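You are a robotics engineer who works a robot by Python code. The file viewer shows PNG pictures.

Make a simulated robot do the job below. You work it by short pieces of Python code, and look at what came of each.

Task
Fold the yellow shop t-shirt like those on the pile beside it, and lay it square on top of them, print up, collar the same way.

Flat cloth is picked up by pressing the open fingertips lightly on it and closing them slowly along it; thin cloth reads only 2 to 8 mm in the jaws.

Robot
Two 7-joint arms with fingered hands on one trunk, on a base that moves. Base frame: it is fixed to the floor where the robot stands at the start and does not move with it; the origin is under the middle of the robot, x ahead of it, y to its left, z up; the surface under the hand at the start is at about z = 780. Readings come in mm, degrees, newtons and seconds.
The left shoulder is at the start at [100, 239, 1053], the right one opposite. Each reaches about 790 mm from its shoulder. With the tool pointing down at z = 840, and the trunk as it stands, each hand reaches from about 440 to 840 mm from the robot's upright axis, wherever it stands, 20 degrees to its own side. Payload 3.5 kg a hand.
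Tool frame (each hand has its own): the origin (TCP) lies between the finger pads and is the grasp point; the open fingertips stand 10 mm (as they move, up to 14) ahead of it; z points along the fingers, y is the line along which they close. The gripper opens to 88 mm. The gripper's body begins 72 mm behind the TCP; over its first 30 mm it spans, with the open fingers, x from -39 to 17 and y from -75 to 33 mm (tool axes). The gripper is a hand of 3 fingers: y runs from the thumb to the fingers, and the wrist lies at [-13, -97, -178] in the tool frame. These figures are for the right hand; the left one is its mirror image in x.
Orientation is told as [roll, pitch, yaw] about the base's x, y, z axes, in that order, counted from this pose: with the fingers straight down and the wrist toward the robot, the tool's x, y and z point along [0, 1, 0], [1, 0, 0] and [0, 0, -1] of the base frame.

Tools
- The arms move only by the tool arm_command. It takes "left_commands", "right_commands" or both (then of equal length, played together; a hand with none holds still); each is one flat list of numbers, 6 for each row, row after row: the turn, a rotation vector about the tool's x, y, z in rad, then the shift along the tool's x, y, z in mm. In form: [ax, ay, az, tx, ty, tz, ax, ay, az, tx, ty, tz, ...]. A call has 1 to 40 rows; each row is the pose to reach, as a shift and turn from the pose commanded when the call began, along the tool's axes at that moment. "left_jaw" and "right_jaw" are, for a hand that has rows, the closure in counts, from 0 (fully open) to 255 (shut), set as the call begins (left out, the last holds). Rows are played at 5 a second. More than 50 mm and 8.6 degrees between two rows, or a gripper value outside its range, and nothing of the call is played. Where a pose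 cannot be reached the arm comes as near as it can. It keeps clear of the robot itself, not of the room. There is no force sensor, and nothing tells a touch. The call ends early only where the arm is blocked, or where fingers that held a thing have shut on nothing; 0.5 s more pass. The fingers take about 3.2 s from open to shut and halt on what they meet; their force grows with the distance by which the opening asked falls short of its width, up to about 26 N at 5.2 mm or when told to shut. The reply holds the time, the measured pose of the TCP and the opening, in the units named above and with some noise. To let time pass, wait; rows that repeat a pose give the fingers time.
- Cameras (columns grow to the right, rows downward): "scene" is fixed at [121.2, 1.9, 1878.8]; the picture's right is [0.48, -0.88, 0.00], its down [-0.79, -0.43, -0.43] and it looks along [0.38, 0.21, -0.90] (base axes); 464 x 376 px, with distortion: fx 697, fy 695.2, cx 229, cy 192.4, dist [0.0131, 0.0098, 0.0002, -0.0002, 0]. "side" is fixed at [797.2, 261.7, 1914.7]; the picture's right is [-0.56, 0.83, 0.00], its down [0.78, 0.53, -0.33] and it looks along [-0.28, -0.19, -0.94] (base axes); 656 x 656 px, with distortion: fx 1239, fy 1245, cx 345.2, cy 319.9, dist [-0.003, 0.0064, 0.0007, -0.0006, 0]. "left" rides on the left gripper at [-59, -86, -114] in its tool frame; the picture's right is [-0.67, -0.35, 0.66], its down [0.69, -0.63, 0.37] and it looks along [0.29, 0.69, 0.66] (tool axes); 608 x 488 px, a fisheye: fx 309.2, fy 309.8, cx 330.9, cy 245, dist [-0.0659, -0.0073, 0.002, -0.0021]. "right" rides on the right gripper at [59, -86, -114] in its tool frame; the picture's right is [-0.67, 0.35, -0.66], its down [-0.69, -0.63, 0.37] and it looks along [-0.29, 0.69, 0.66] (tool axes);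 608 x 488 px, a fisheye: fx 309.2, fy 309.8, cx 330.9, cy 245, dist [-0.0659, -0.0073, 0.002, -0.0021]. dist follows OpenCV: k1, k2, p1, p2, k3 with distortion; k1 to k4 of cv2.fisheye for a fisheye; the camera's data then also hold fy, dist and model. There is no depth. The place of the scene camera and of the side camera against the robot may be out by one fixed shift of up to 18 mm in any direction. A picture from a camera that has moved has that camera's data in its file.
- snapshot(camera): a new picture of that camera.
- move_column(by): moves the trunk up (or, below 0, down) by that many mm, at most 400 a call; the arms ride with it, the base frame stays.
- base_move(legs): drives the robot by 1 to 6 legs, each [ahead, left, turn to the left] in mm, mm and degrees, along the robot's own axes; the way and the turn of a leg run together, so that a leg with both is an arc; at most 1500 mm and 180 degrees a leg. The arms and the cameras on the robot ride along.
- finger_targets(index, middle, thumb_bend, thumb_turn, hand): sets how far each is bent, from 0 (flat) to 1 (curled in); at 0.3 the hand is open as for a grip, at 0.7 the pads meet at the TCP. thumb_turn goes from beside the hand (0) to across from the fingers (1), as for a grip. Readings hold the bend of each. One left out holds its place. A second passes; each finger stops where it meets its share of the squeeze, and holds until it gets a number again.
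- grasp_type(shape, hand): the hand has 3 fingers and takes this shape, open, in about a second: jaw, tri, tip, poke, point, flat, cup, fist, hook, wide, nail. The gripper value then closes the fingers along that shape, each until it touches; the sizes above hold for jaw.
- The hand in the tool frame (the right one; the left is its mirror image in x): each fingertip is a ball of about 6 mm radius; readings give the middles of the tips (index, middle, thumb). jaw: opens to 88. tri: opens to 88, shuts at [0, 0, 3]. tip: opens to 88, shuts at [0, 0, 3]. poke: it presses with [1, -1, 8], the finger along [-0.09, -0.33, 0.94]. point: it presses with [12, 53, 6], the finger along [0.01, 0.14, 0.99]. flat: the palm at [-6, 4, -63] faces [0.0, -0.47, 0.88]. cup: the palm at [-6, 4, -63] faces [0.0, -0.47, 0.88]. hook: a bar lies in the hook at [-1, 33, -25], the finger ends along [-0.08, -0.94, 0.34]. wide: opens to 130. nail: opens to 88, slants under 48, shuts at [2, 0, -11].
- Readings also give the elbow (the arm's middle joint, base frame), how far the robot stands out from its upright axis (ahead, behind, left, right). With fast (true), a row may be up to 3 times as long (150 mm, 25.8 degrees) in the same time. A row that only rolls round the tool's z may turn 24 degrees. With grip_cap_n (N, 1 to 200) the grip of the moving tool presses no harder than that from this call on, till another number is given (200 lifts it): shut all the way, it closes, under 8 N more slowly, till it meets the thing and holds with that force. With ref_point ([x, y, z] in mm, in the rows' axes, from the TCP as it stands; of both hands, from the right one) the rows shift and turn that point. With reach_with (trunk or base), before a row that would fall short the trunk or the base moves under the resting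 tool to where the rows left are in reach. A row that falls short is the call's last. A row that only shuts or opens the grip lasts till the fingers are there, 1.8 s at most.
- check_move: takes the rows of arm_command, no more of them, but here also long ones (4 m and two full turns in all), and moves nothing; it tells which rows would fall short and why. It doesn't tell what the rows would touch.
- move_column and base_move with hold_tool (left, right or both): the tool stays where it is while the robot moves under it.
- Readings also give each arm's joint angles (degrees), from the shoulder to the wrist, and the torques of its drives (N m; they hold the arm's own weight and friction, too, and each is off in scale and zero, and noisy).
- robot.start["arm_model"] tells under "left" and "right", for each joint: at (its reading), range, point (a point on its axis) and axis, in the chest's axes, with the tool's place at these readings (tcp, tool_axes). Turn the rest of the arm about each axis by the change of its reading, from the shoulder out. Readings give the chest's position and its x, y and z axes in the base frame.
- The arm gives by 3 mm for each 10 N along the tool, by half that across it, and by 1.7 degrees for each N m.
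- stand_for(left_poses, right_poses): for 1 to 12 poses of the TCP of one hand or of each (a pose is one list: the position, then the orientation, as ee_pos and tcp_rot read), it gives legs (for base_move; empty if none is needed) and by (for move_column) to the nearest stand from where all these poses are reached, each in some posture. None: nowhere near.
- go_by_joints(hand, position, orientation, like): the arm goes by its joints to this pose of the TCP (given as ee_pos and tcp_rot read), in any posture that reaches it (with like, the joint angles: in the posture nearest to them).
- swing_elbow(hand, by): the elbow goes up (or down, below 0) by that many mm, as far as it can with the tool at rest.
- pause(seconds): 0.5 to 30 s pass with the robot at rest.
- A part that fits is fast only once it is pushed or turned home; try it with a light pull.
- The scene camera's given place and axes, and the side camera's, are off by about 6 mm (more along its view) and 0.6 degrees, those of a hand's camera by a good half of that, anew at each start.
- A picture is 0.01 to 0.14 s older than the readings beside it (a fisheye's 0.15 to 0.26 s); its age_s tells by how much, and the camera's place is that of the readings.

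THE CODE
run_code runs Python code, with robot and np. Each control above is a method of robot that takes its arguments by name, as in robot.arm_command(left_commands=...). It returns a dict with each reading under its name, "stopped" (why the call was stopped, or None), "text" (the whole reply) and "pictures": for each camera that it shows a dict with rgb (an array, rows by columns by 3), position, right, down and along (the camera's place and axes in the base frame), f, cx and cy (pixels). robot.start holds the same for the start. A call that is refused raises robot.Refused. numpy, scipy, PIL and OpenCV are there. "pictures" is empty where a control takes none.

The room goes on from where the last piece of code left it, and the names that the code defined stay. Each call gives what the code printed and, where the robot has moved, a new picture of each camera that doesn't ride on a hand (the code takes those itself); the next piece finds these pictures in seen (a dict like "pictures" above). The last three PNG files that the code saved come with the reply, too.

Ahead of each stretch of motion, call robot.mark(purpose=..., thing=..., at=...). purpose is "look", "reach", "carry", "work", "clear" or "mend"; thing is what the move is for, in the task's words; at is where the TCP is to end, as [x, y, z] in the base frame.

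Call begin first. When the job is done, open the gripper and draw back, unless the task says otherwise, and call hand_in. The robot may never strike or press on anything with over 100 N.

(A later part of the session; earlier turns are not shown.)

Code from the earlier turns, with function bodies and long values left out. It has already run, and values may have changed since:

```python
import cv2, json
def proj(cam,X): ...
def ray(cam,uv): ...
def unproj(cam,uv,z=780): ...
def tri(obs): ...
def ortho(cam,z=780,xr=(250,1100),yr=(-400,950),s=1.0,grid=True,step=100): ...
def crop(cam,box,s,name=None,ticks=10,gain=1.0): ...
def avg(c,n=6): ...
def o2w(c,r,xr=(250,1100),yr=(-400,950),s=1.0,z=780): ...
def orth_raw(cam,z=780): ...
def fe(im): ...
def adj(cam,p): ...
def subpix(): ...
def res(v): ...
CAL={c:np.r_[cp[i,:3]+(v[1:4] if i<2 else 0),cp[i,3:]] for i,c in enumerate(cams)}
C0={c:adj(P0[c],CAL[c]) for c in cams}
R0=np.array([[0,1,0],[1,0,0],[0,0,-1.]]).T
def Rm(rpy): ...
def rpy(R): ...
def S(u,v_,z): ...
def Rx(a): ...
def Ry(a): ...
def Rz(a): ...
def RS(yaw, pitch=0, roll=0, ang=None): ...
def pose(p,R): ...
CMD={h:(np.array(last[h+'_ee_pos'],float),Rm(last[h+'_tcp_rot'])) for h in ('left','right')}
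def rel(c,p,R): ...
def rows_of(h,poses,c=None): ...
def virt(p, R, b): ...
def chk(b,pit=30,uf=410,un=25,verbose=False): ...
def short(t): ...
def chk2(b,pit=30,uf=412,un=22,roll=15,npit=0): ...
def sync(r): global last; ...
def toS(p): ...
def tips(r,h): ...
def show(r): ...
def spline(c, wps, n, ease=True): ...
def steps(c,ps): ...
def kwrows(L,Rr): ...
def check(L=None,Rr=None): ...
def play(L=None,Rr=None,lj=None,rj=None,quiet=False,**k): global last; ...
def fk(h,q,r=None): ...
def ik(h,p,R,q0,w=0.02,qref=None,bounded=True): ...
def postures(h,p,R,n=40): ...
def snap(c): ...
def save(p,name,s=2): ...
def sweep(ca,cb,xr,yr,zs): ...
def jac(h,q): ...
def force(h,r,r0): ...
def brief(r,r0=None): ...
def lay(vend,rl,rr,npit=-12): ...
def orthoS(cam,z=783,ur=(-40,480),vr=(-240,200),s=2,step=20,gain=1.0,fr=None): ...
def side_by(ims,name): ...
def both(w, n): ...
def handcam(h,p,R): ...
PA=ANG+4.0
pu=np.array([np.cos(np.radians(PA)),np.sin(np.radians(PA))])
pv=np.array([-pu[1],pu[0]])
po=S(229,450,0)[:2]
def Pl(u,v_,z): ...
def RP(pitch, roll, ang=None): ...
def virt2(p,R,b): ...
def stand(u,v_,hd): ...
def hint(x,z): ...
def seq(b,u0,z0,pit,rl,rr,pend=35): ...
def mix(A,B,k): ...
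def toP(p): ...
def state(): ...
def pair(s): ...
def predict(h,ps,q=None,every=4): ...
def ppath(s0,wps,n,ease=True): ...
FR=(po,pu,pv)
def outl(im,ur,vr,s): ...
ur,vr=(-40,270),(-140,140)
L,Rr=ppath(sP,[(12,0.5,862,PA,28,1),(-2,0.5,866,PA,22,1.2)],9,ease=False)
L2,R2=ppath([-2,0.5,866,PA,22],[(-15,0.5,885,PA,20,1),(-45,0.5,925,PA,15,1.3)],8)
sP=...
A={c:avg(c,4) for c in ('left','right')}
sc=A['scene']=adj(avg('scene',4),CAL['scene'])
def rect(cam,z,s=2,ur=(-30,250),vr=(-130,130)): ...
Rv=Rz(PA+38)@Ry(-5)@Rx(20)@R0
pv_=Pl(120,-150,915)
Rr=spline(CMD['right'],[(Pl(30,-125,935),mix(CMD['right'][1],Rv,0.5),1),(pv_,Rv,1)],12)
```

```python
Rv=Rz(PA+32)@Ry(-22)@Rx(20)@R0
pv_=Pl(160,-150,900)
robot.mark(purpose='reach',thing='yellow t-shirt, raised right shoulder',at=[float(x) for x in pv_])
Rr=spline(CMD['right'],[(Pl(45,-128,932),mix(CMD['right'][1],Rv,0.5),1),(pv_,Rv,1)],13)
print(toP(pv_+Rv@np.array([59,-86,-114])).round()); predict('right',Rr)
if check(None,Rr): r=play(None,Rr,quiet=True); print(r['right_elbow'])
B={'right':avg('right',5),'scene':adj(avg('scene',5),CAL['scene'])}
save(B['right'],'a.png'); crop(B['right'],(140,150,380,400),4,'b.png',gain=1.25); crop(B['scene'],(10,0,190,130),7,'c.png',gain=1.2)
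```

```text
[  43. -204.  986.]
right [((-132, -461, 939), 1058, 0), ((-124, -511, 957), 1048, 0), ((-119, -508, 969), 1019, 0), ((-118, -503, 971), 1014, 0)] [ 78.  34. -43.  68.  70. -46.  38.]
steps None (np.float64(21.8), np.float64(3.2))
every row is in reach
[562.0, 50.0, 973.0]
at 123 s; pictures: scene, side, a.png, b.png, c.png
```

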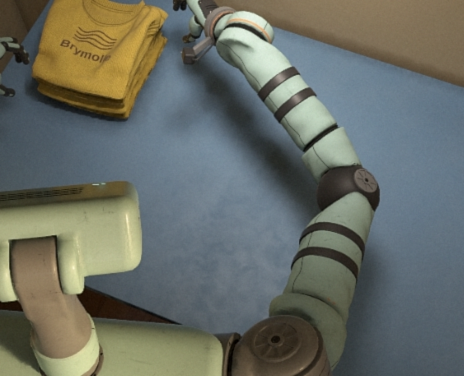

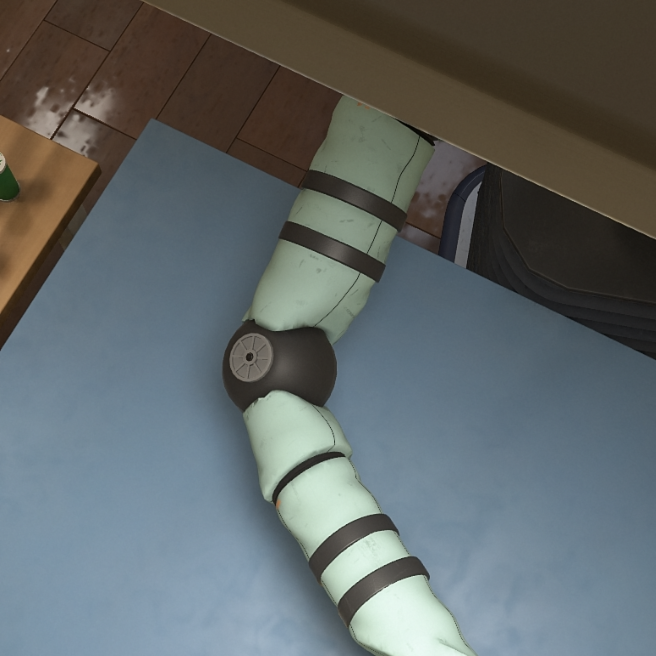

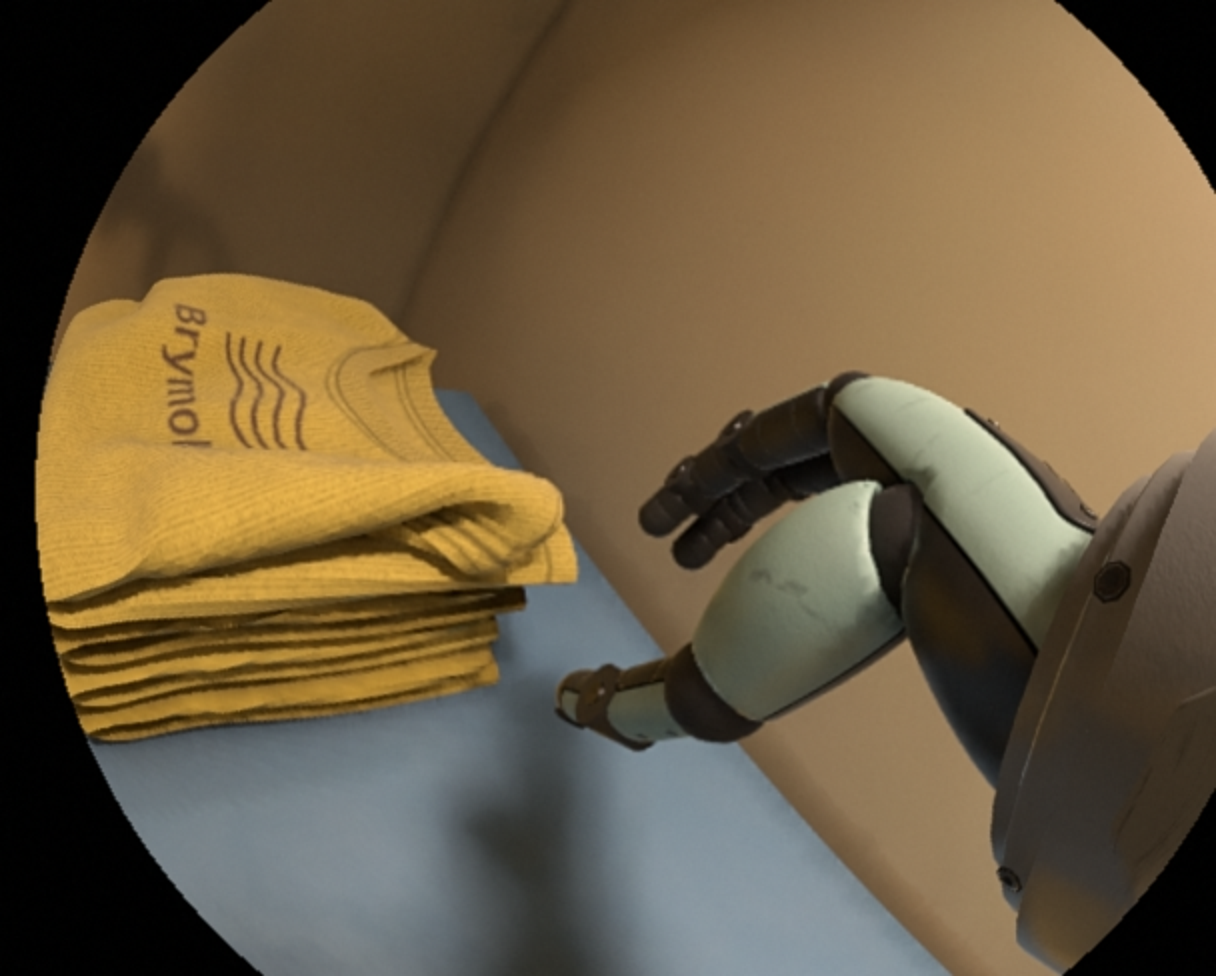

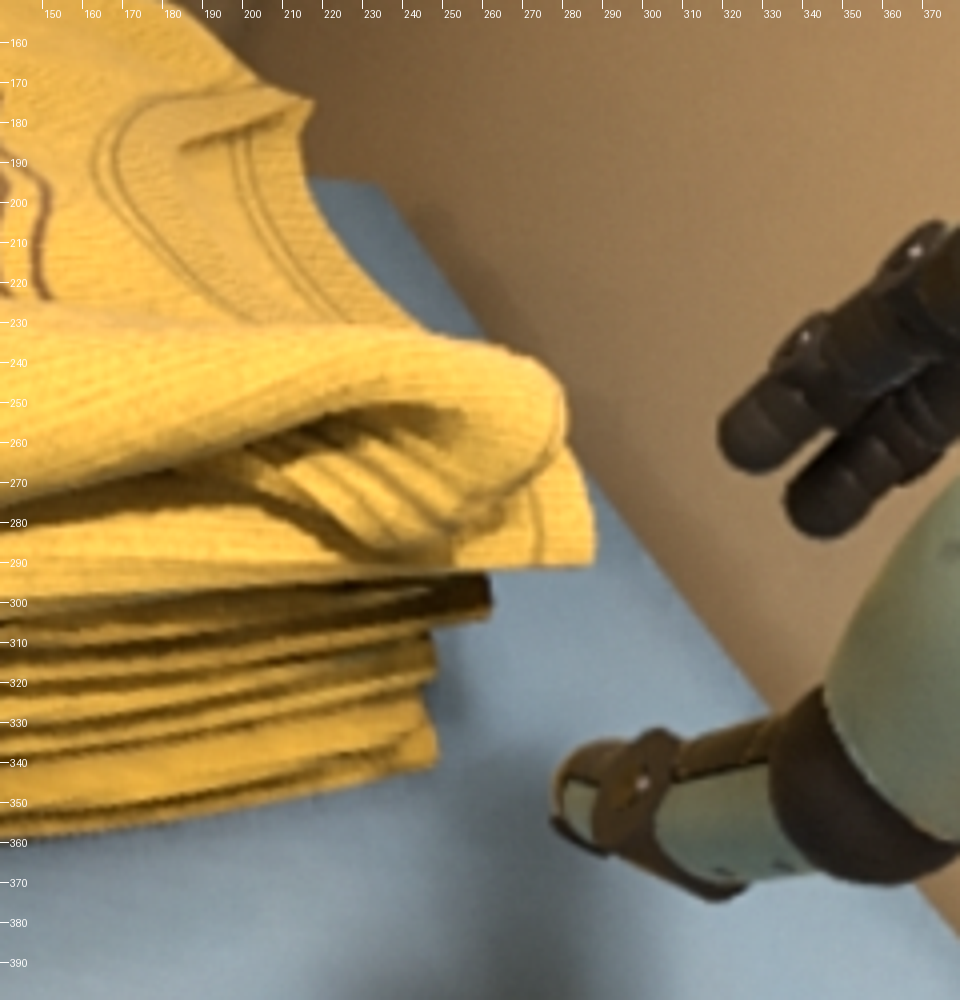

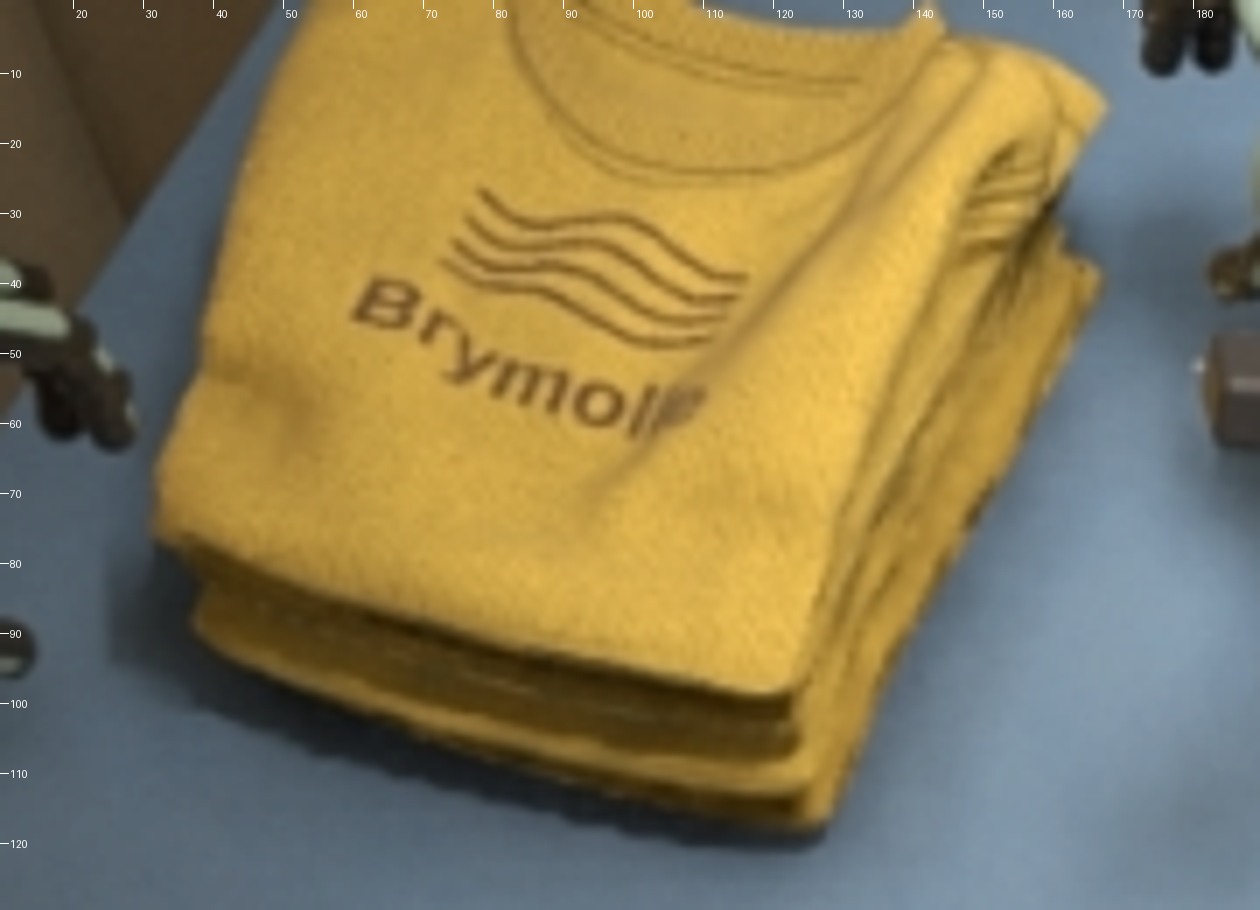

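```python
Lc=avg('left',4)
for n,ob in [('B',[(B['scene'],(59.5,45)),(Lc,(361.5,238.5)),(A['right'],(222,194.5))]),
             ('hem corner R',[(B['scene'],(167.5,14.5)),(B['right'],(287.5,290))]),
             ('curl far end',[(B['scene'],(158,8)),(B['right'],(277,247)),(Lc,(421,119))]),
             ('curl hollow',[(B['scene'],(153,21)),(B['right'],(241,254))]),
             ('collar tip L',[(Lc,(329,196.5)),(A['right'],(273,164)),(B['right'],(217.5,174.5))]),
             ('neck front',[(B['scene'],(108,26)),(B['right'],(166,199))]),
             ('near R corner',[(B['scene'],(122,98)),(Lc,(526,186))]),
             ('near L corner',[(B['scene'],(32,76)),(Lc,(367,325)),(A['right'],(149,227))]),
             ('pile R shoulder',[(C0['scene'],(161.5,22.5)),(B['right'],(261,298))])]:
    X,e=tri(ob); print(n,toP(X).round(),np.round(e,1))
# dense plane sweep on the knit texture between the two near views
def hp(im):
    g=im.astype(np.float32).mean(-1); g=np.log(g+5); return cv2.GaussianBlur(g,(0,0),1.0)-cv2.GaussianBlur(g,(0,0),5)
zs=np.arange(836,896,1.5); sc_=[]
for z in zs:
    I=[hp(rect(c,z)) for c in (Lc,A['right'],B['right'],B['scene'])]; tot=0
    for i,j in ((0,1),(0,2),(1,2),(0,3),(2,3)):
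        g=lambda x: cv2.GaussianBlur(x,(0,0),12); tot=tot+g(I[i]*I[j])/np.sqrt(g(I[i]**2)*g(I[j]**2)+1e-9)
    sc_.append(tot)
sc_=np.array(sc_); H=zs[sc_.argmax(0)]; Q=sc_.max(0)
for u_ in range(200,-1,-25): print(u_,[ (int(H[int((250-u_)*2),int((130-v_)*2)]) if Q[int((250-u_)*2),int((130-v_)*2)]>1.5 else 0) for v_ in range(80,-81,-20)])
```

```text
B [ 61.  47. 877.] [0.4 0.8 0.8]
hem corner R [ 205. -102.  851.] [0. 0.]
curl far end [183. -94. 886.] [3.4 2.  3.4]
curl hollow [156. -93. 883.] [2.5 2.5]
collar tip L [216.  58. 861.] [0.6 0.8 0.2]
neck front [130. -16. 872.] [0.6 0.6]
near R corner [  5. -91. 855.] [0.4 0.4]
near L corner [  3.  82. 847.] [0.8 1.1 0.5]
pile R shoulder [197. -90. 832.] [1. 1.]
200 [860, 0, 852, 849, 849, 851, 858, 0, 0]
175 [0, 0, 0, 0, 0, 0, 0, 0, 0]
150 [0, 0, 861, 861, 861, 858, 860, 0, 0]
125 [0, 0, 863, 860, 863, 863, 864, 0, 0]
100 [0, 0, 0, 858, 861, 858, 866, 0, 0]
75 [876, 0, 0, 0, 861, 858, 0, 0, 0]
50 [0, 0, 875, 0, 861, 860, 0, 0, 0]
25 [864, 0, 0, 0, 0, 0, 0, 0, 861]
0 [0, 0, 0, 0, 0, 848, 848, 846, 846]
at 123 s; pictures: none, as the robot has not moved
```

```python
robot.mark(purpose='mend',thing='yellow t-shirt, pleat under the right shoulder',at=[float(x) for x in Pl(125,-190,845)])
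for n,ob in [('seam low',[(B['scene'],(157.5,27)),(B['right'],(250,281))]),('nose',[(B['scene'],(157,31.5)),(B['right'],(238,288))]),('seam inner',[(B['scene'],(149,27)),(B['right'],(219,257))])]:
    X,e=tri(ob); print(n,toP(X).round(),np.round(e,1))
r=robot.grasp_type(shape='flat',hand='right'); last=r; show(r)
B2=snap('right'); save(B2,'a.png',1.5)
```

```text
seam low [ 162. -100.  865.] [0.9 0.9]
nose [ 155. -101.  861.] [0.2 0.2]
seam inner [142. -90. 880.] [2.9 2.9]
t 123.9 stopped None base [83.2, 187.4, 23.7] chest [128.2, 207.2, 1060.8]
left pos [524.9, 628.7, 925.5] S [176.5 512.4 925.5] err [-2.7 -2.1  0.5] rot [-10.2, -15.0, 10.9] w 45.3 elbow [122.0, 732.0, 971.0]
   q [49.3, 66.3, -18.7, 116.3, 78.0, -74.6, 60.3] tau [9.19, 8.39, 4.81, 1.46, -0.21, 0.26, 0.12]
   tips [[-4.9, 28.0, 3.0], [8.9, 27.9, 2.4], [-0.3, -28.8, 1.9]] z [930.7 928.9 916.3] bend [0.5, 0.5, 0.48, 1.0]
right pos [769.1, 454.0, 901.6] S [398.7 310.5 901.6] err [-0.2 -1.   1.6] rot [20.0, -22.1, 42.6] w 0.0 elbow [562.0, 50.0, 973.0]
   q [77.9, 35.2, -43.4, 70.0, 69.7, -46.4, 40.5] tau [16.45, 4.71, 4.36, 2.52, -0.02, 0.42, 0.04]
   tips [[10.1, 78.3, -16.4], [-9.0, 88.0, -14.4], [41.5, 43.6, -38.3]] z [948.5 944.4 964.5] bend [0.03, 0.01, 0.32, 0.08]
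at 124 s; pictures: scene, side, a.png
```

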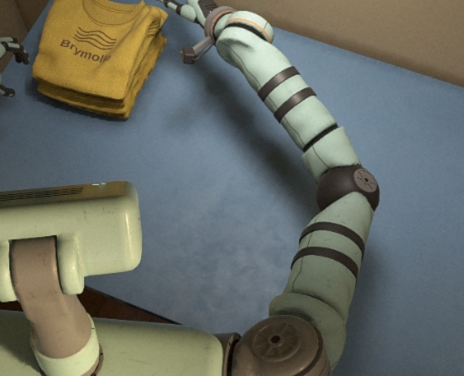

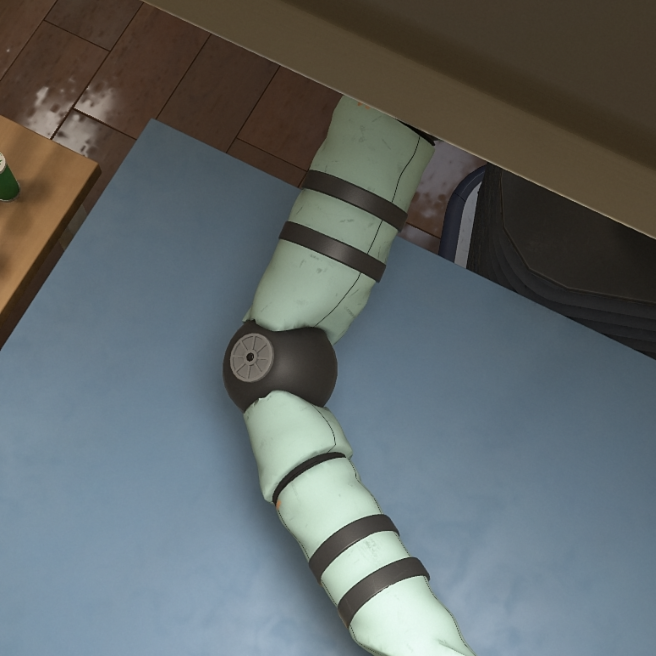

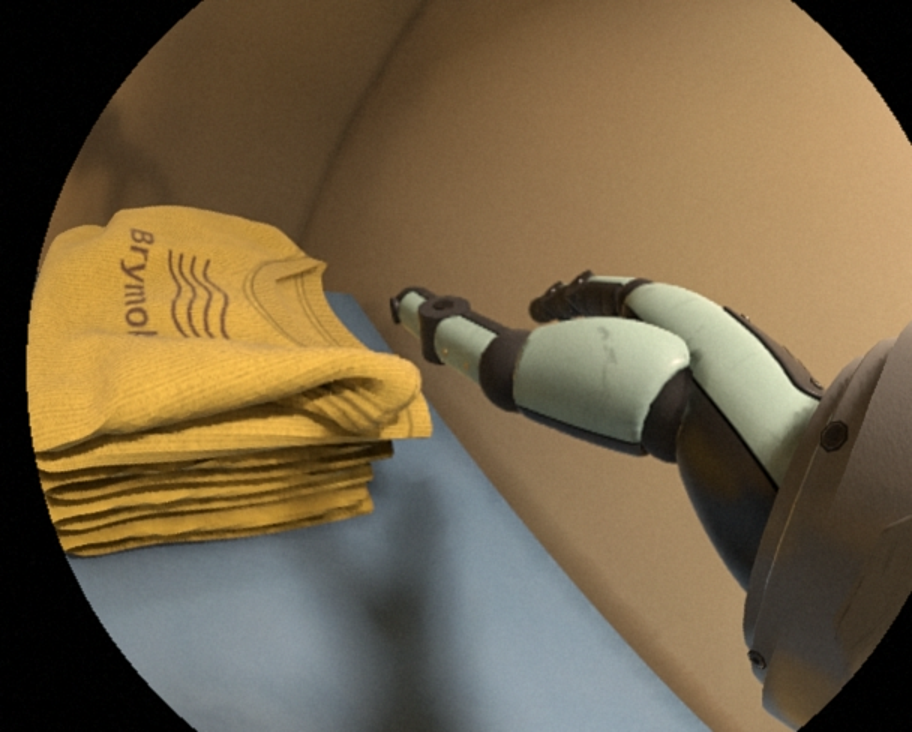

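```python
Rt=Rz(PA+78)@Ry(-18)@R0; tipM=np.array([-9.0,88.0,-14.4])
def T(u_,v_,z,R=None): R=Rt if R is None else R; return (Pl(u_,v_,z)-R@tipM,R)
RLp=RP(3,-10,PA)
pt=T(163,-122,862)
robot.mark(purpose='mend',thing='yellow t-shirt, pleat under the right shoulder',at=[float(x) for x in pt[0]])
Rm_=mix(CMD['right'][1],Rt,0.6)
Rr=spline(CMD['right'],[(*T(180,-142,905,Rm_),1.3),(*pt,1)],15)
L=spline(CMD['left'],[(Pl(25,57,920),RP(8,-10,PA),1.3),(Pl(62,52,892),RLp,1)],15)
for p,R in Rr[::2]+Rr[-1:]: print([toP(p+R@np.array(t)).round().astype(int).tolist() for t in last['right_fingertips']+[[59,-86,-114],[0,-30,-50]]])
predict('right',Rr); predict('left',L); ok=check(L,Rr)
```

```text
[[209, -116, 945], [229, -124, 941], [160, -122, 960], [41, -212, 983], [128, -195, 930]]
[[196, -126, 938], [216, -133, 935], [147, -135, 953], [35, -234, 975], [122, -212, 924]]
[[180, -137, 928], [201, -141, 926], [132, -151, 941], [30, -260, 964], [116, -230, 915]]
[[166, -143, 915], [187, -145, 914], [119, -162, 927], [29, -281, 950], [113, -244, 904]]
[[156, -140, 900], [177, -140, 900], [111, -164, 911], [34, -292, 937], [116, -247, 891]]
[[149, -136, 885], [170, -133, 885], [106, -164, 895], [41, -297, 923], [120, -246, 879]]
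[[144, -132, 871], [165, -127, 872], [104, -162, 881], [49, -300, 911], [124, -244, 867]]
[[142, -128, 861], [163, -122, 862], [103, -160, 871], [56, -300, 903], [129, -241, 859]]
[[142, -128, 861], [163, -122, 862], [103, -160, 871], [56, -300, 903], [129, -241, 859]]
right [((-122, -537, 965), 1004, 0), ((-128, -545, 954), 989, 0), ((-126, -518, 950), 970, 0), ((-124, -497, 952), 960, 0)] [ 75.  31. -36.  51. 112. -65. -35.]
left [((-387, 226, 970), 1072, 0), ((-346, 204, 975), 1077, 0), ((-318, 182, 976), 1069, 0), ((-308, 171, 975), 1059, 0)] [ 71.  47. -32.  80.  83. -82.  48.]
steps (np.float64(9.9), np.float64(1.1)) (np.float64(11.0), np.float64(3.9))
every row is in reach
at 124 s; pictures: scene, side
```

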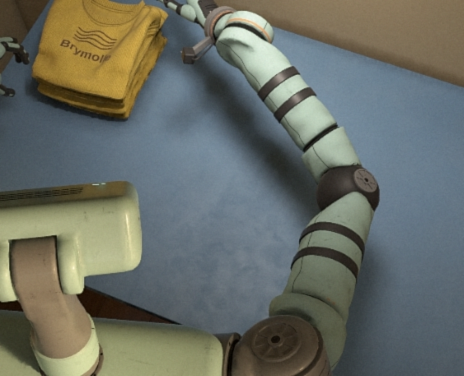

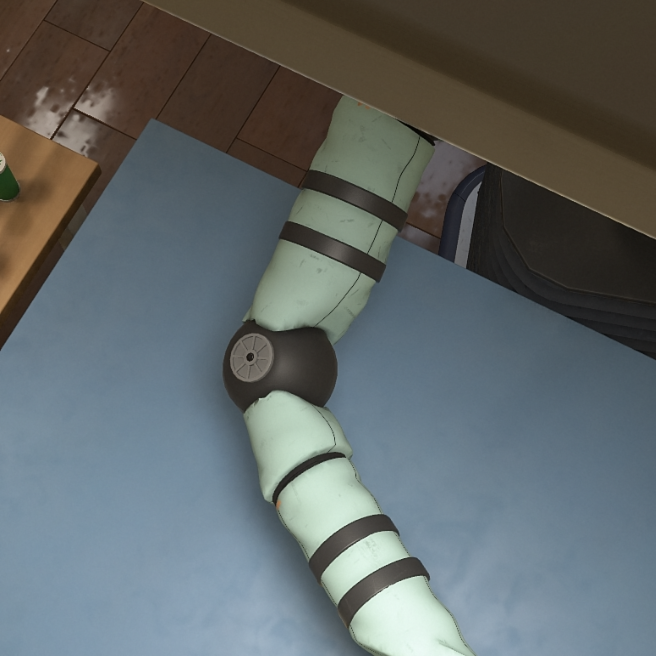

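```python
Rr=spline(CMD['right'],[(*T(180,-142,905,Rm_),1.3),(*T(166,-122,862),1)],18)
L=spline(CMD['left'],[(Pl(25,57,920),RP(8,-10,PA),1),(Pl(60,52,893),RLp,1),(Pl(62,52,858),RLp,1)],18)
if check(L,Rr): r=play(L,Rr); print([toP(t).round() for t in tips(r,'right')])
Cc={'right':avg('right',3),'left':avg('left',3),'scene':adj(avg('scene',3),CAL['scene'])}
save(Cc['right'],'a.png'); save(Cc['left'],'b.png'); crop(Cc['scene'],(10,0,230,130),6,'c.png',gain=1.2)
```

```text
steps (np.float64(12.2), np.float64(1.3)) (np.float64(9.2), np.float64(3.3))
every row is in reach
t 128.5 stopped None base [83.2, 187.4, 23.7] chest [128.2, 206.5, 1060.3]
left pos [633.2, 632.7, 861.3] S [284.5 503.8 861.3] err [-2.4 -2.7  3.3] rot [-10.0, -3.1, 10.6] w 44.4 elbow [240.0, 684.0, 961.1]
   q [67.9, 47.4, -32.9, 81.5, 79.7, -78.2, 47.9] tau [9.38, 5.79, 3.01, 1.45, -0.21, -0.17, 0.06]
   tips [[-4.9, 28.0, 3.0], [8.9, 27.9, 2.4], [-0.2, -29.7, 1.7]] z [860.7 858.9 858.1] bend [0.5, 0.5, 0.5, 1.0]
right pos [759.3, 404.4, 821.6] S [383.2 262.4 821.6] err [ 0.1 -0.2  0.5] rot [-0.1, -18.2, 88.7] w 80.5 elbow [556.0, 58.0, 956.0]
   q [75.5, 32.1, -37.6, 51.3, 113.9, -64.2, -35.2] tau [16.82, 5.3, 3.49, 3.14, 0.43, 0.31, 0.07]
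   tips [[10.5, 80.8, -20.9], [-8.9, 88.7, -17.4], [33.9, 48.0, -38.9]] z [866.7 865.8 873.5] bend [0.01, 0.0, 0.32, 0.0]
[array([ 145., -127.,  867.]), array([ 166., -123.,  866.]), array([ 114., -158.,  873.])]
at 131 s; pictures: scene, side, a.png, b.png, c.png
```

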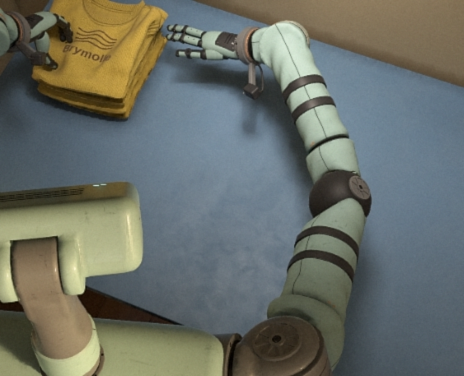

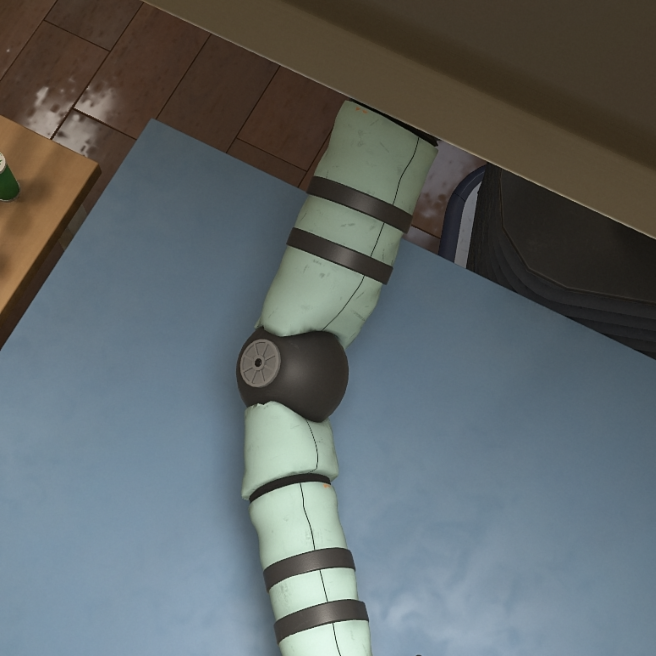

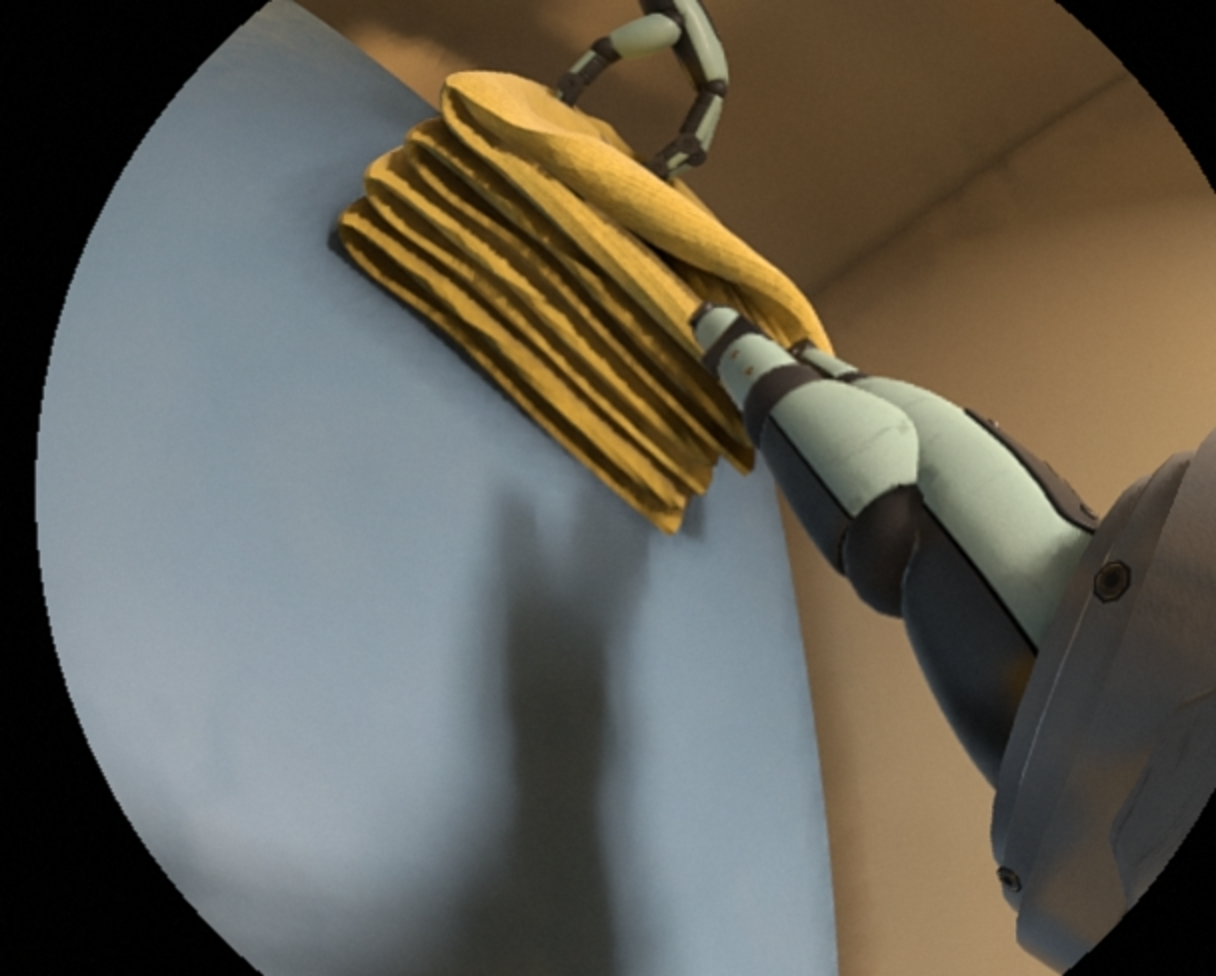

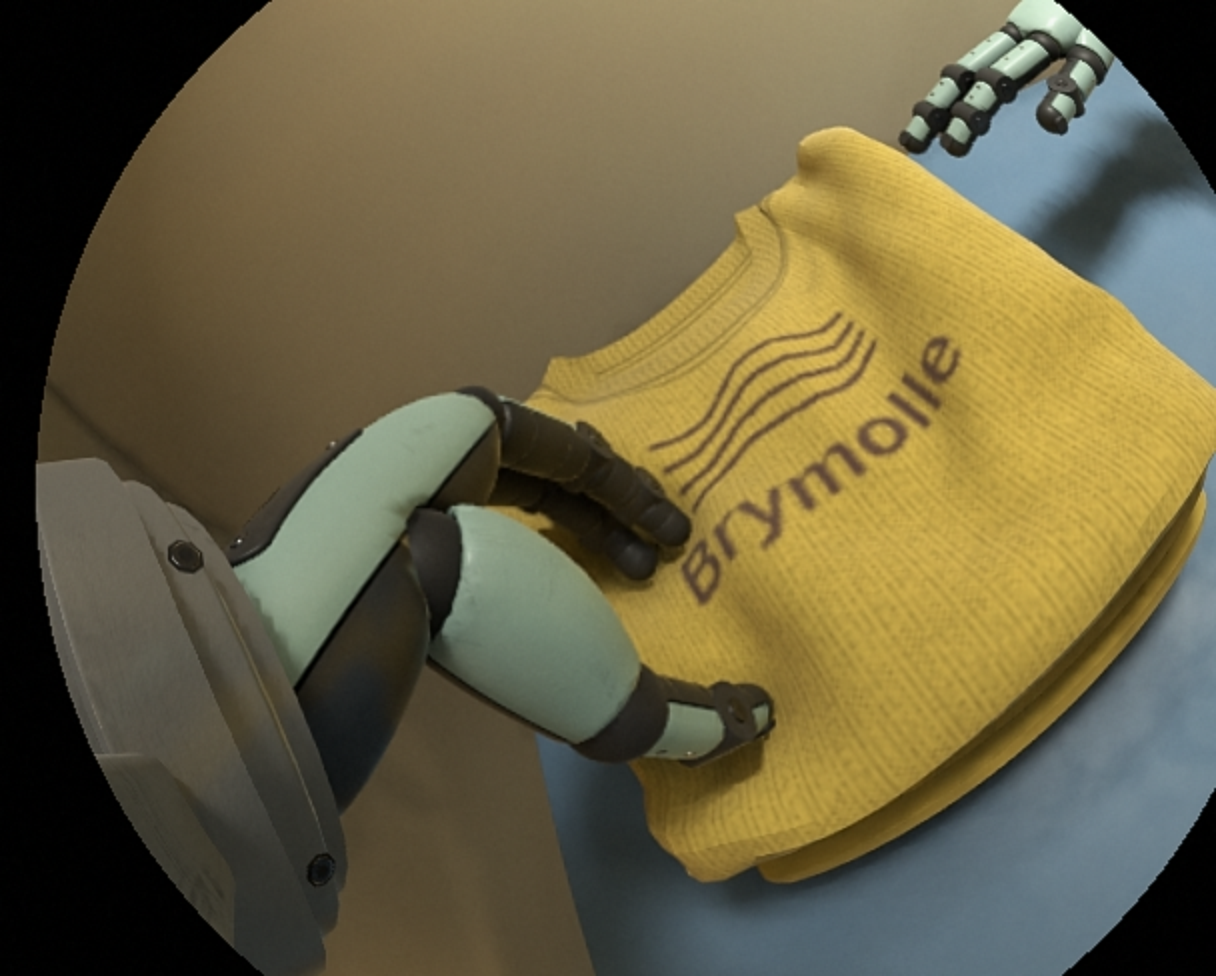

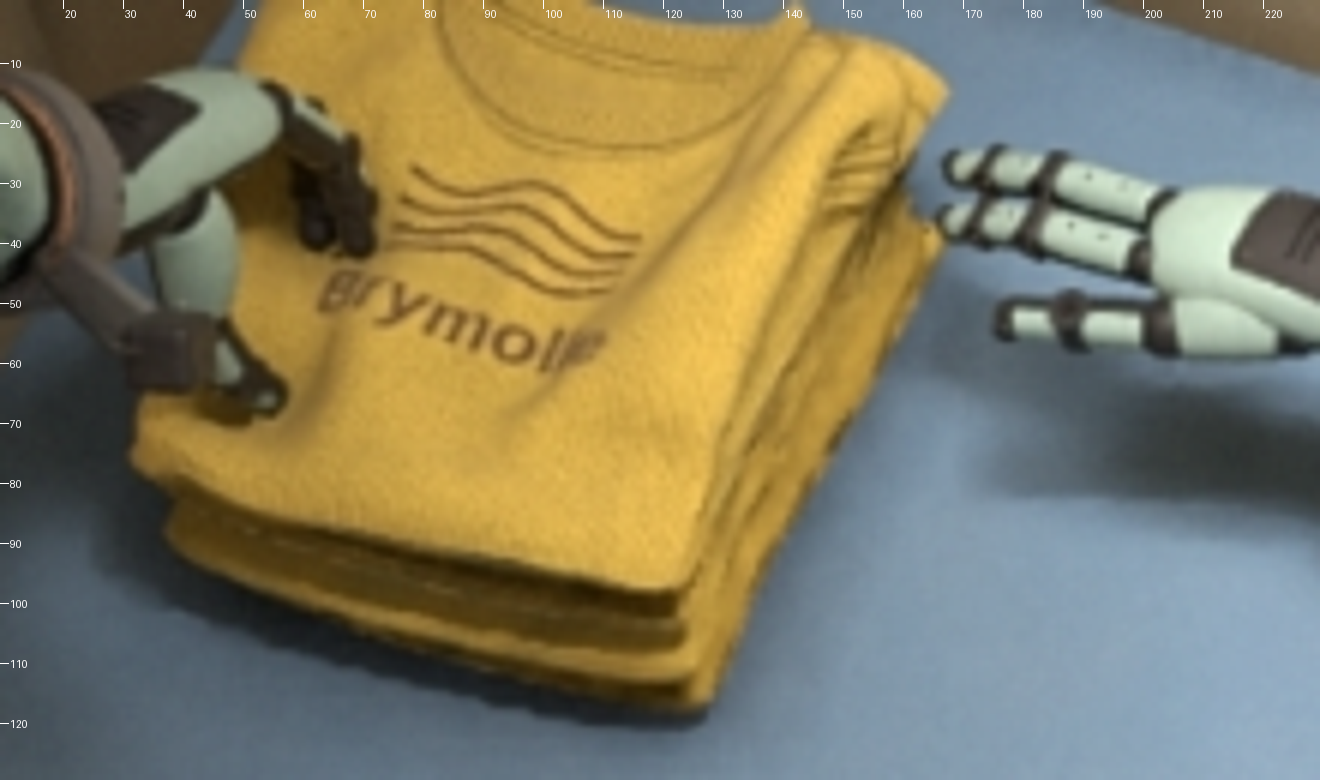

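```python
pt=T(174,-74,859.5)
robot.mark(purpose='mend',thing='yellow t-shirt, tuck the pleat under the right shoulder',at=[float(x) for x in pt[0]])
Rr=spline(CMD['right'],[(*T(167,-110,859.5),1),(*pt,3)],10)
if check(None,Rr): r=play(None,Rr,quiet=True); print([toP(t).round() for t in tips(r,'right')],(np.array(r['right_ee_pos'])-CMD['right'][0]).round(1),r['right_elbow'])
Cc={'right':avg('right',3),'left':avg('left',3),'scene':adj(avg('scene',3),CAL['scene'])}
crop(Cc['right'],(150,0,500,300),3,'a.png'); save(Cc['left'],'b.png'); crop(Cc['scene'],(10,0,230,130),6,'c.png',gain=1.2)
```

```text
steps None (np.float64(6.2), np.float64(0.0))
every row is in reach
[array([153., -79., 865.]), array([174., -75., 864.]), array([ 122., -110.,  871.])] [ 0.  -0.2  0.9] [547.0, 115.0, 973.0]
at 135 s; pictures: scene, side, a.png, b.png, c.png
```

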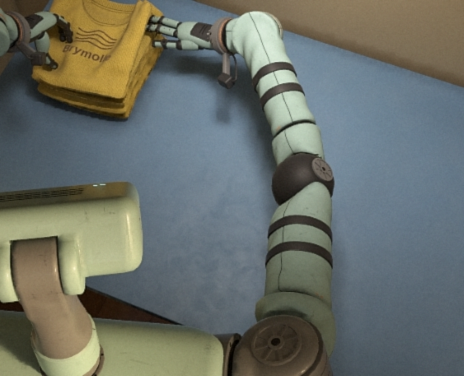

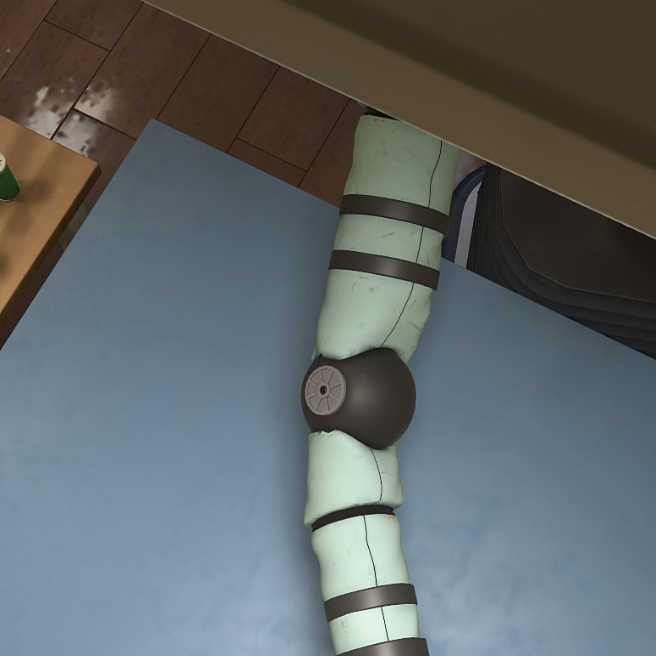

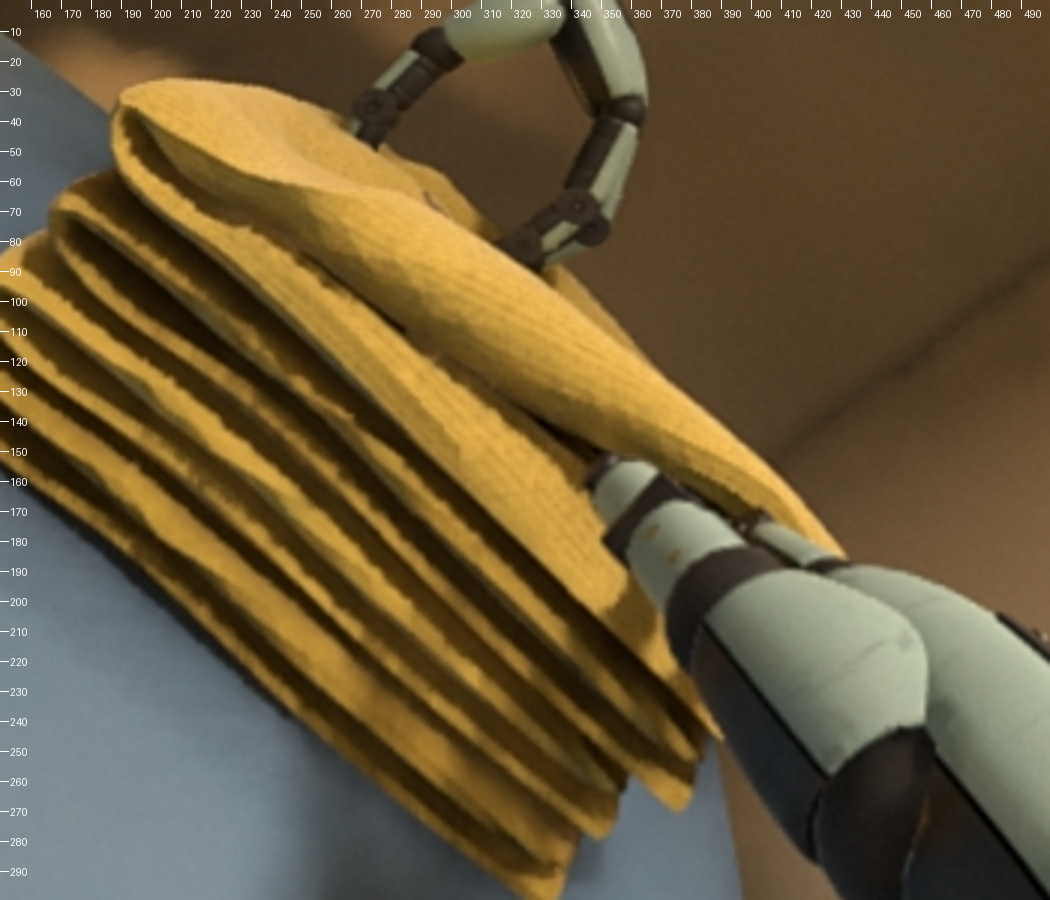

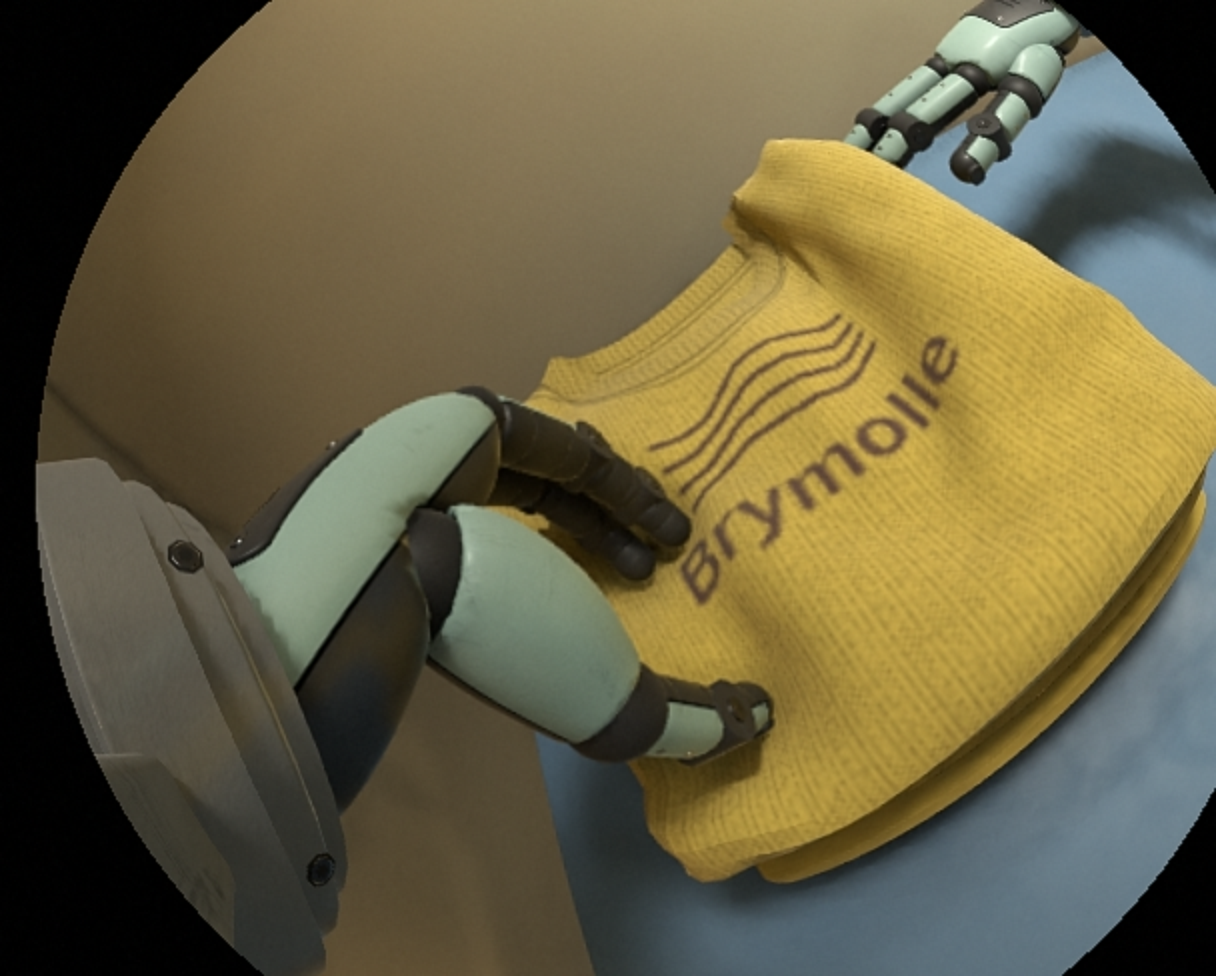

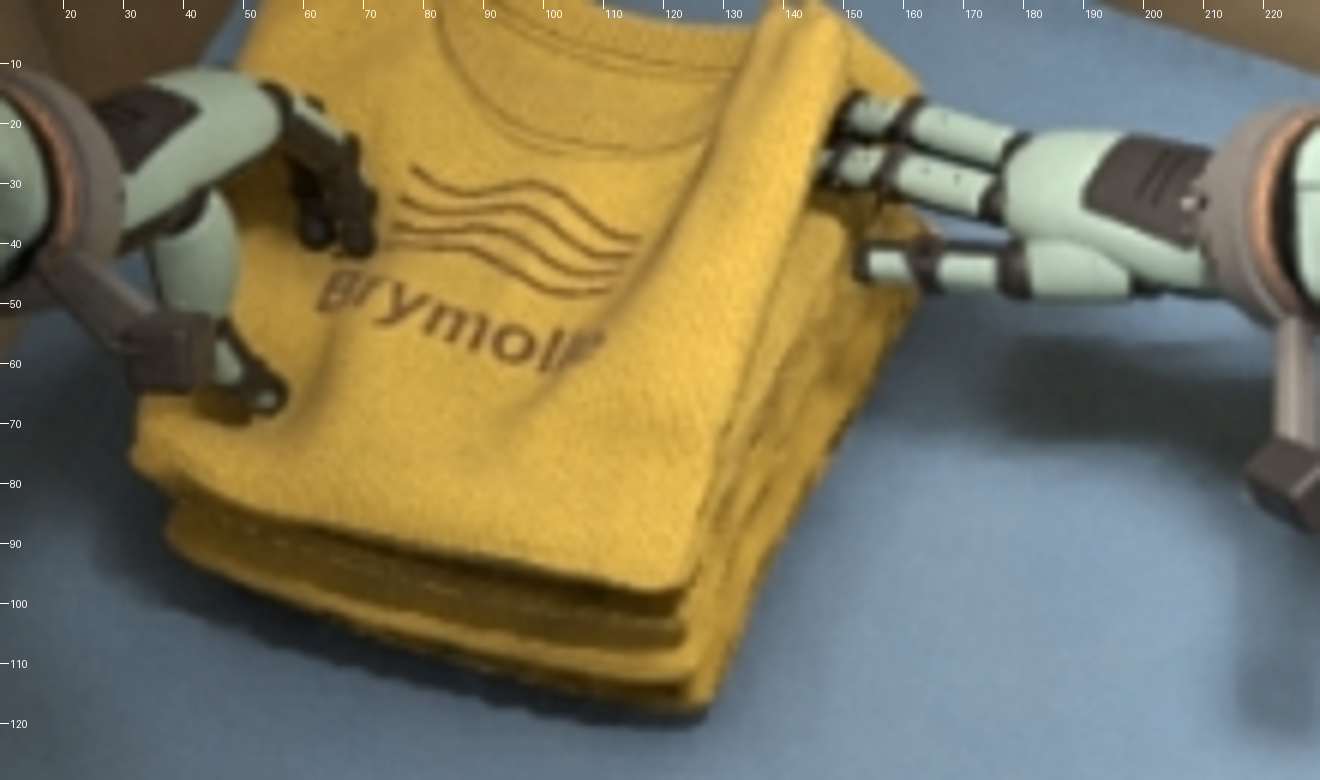

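```python
print(CMD)
sc=adj(avg('scene',4),CAL['scene'])
crop(sc,(10,0,190,130),5,'a.png')
save(snap('right'),'b.png',2)
save(snap('left'),'c.png',2)
```

```text
{'left': (array([635.62003869, 635.38229025, 858.        ]), array([[-0.17339938,  0.98136481,  0.08279955],
       [ 0.96946457,  0.18488932, -0.16110364],
       [-0.1734102 ,  0.05233596, -0.98345811]])), 'right': (array([758.17416138, 453.28386942, 818.61129066]), array([[-9.99730380e-01,  2.20835292e-02,  7.17537361e-03],
       [ 2.32199968e-02,  9.50800092e-01,  3.08933677e-01],
       [-4.33680869e-19,  3.09016994e-01, -9.51056516e-01]]))}
at 135 s; pictures: a.png, b.png, c.png
```

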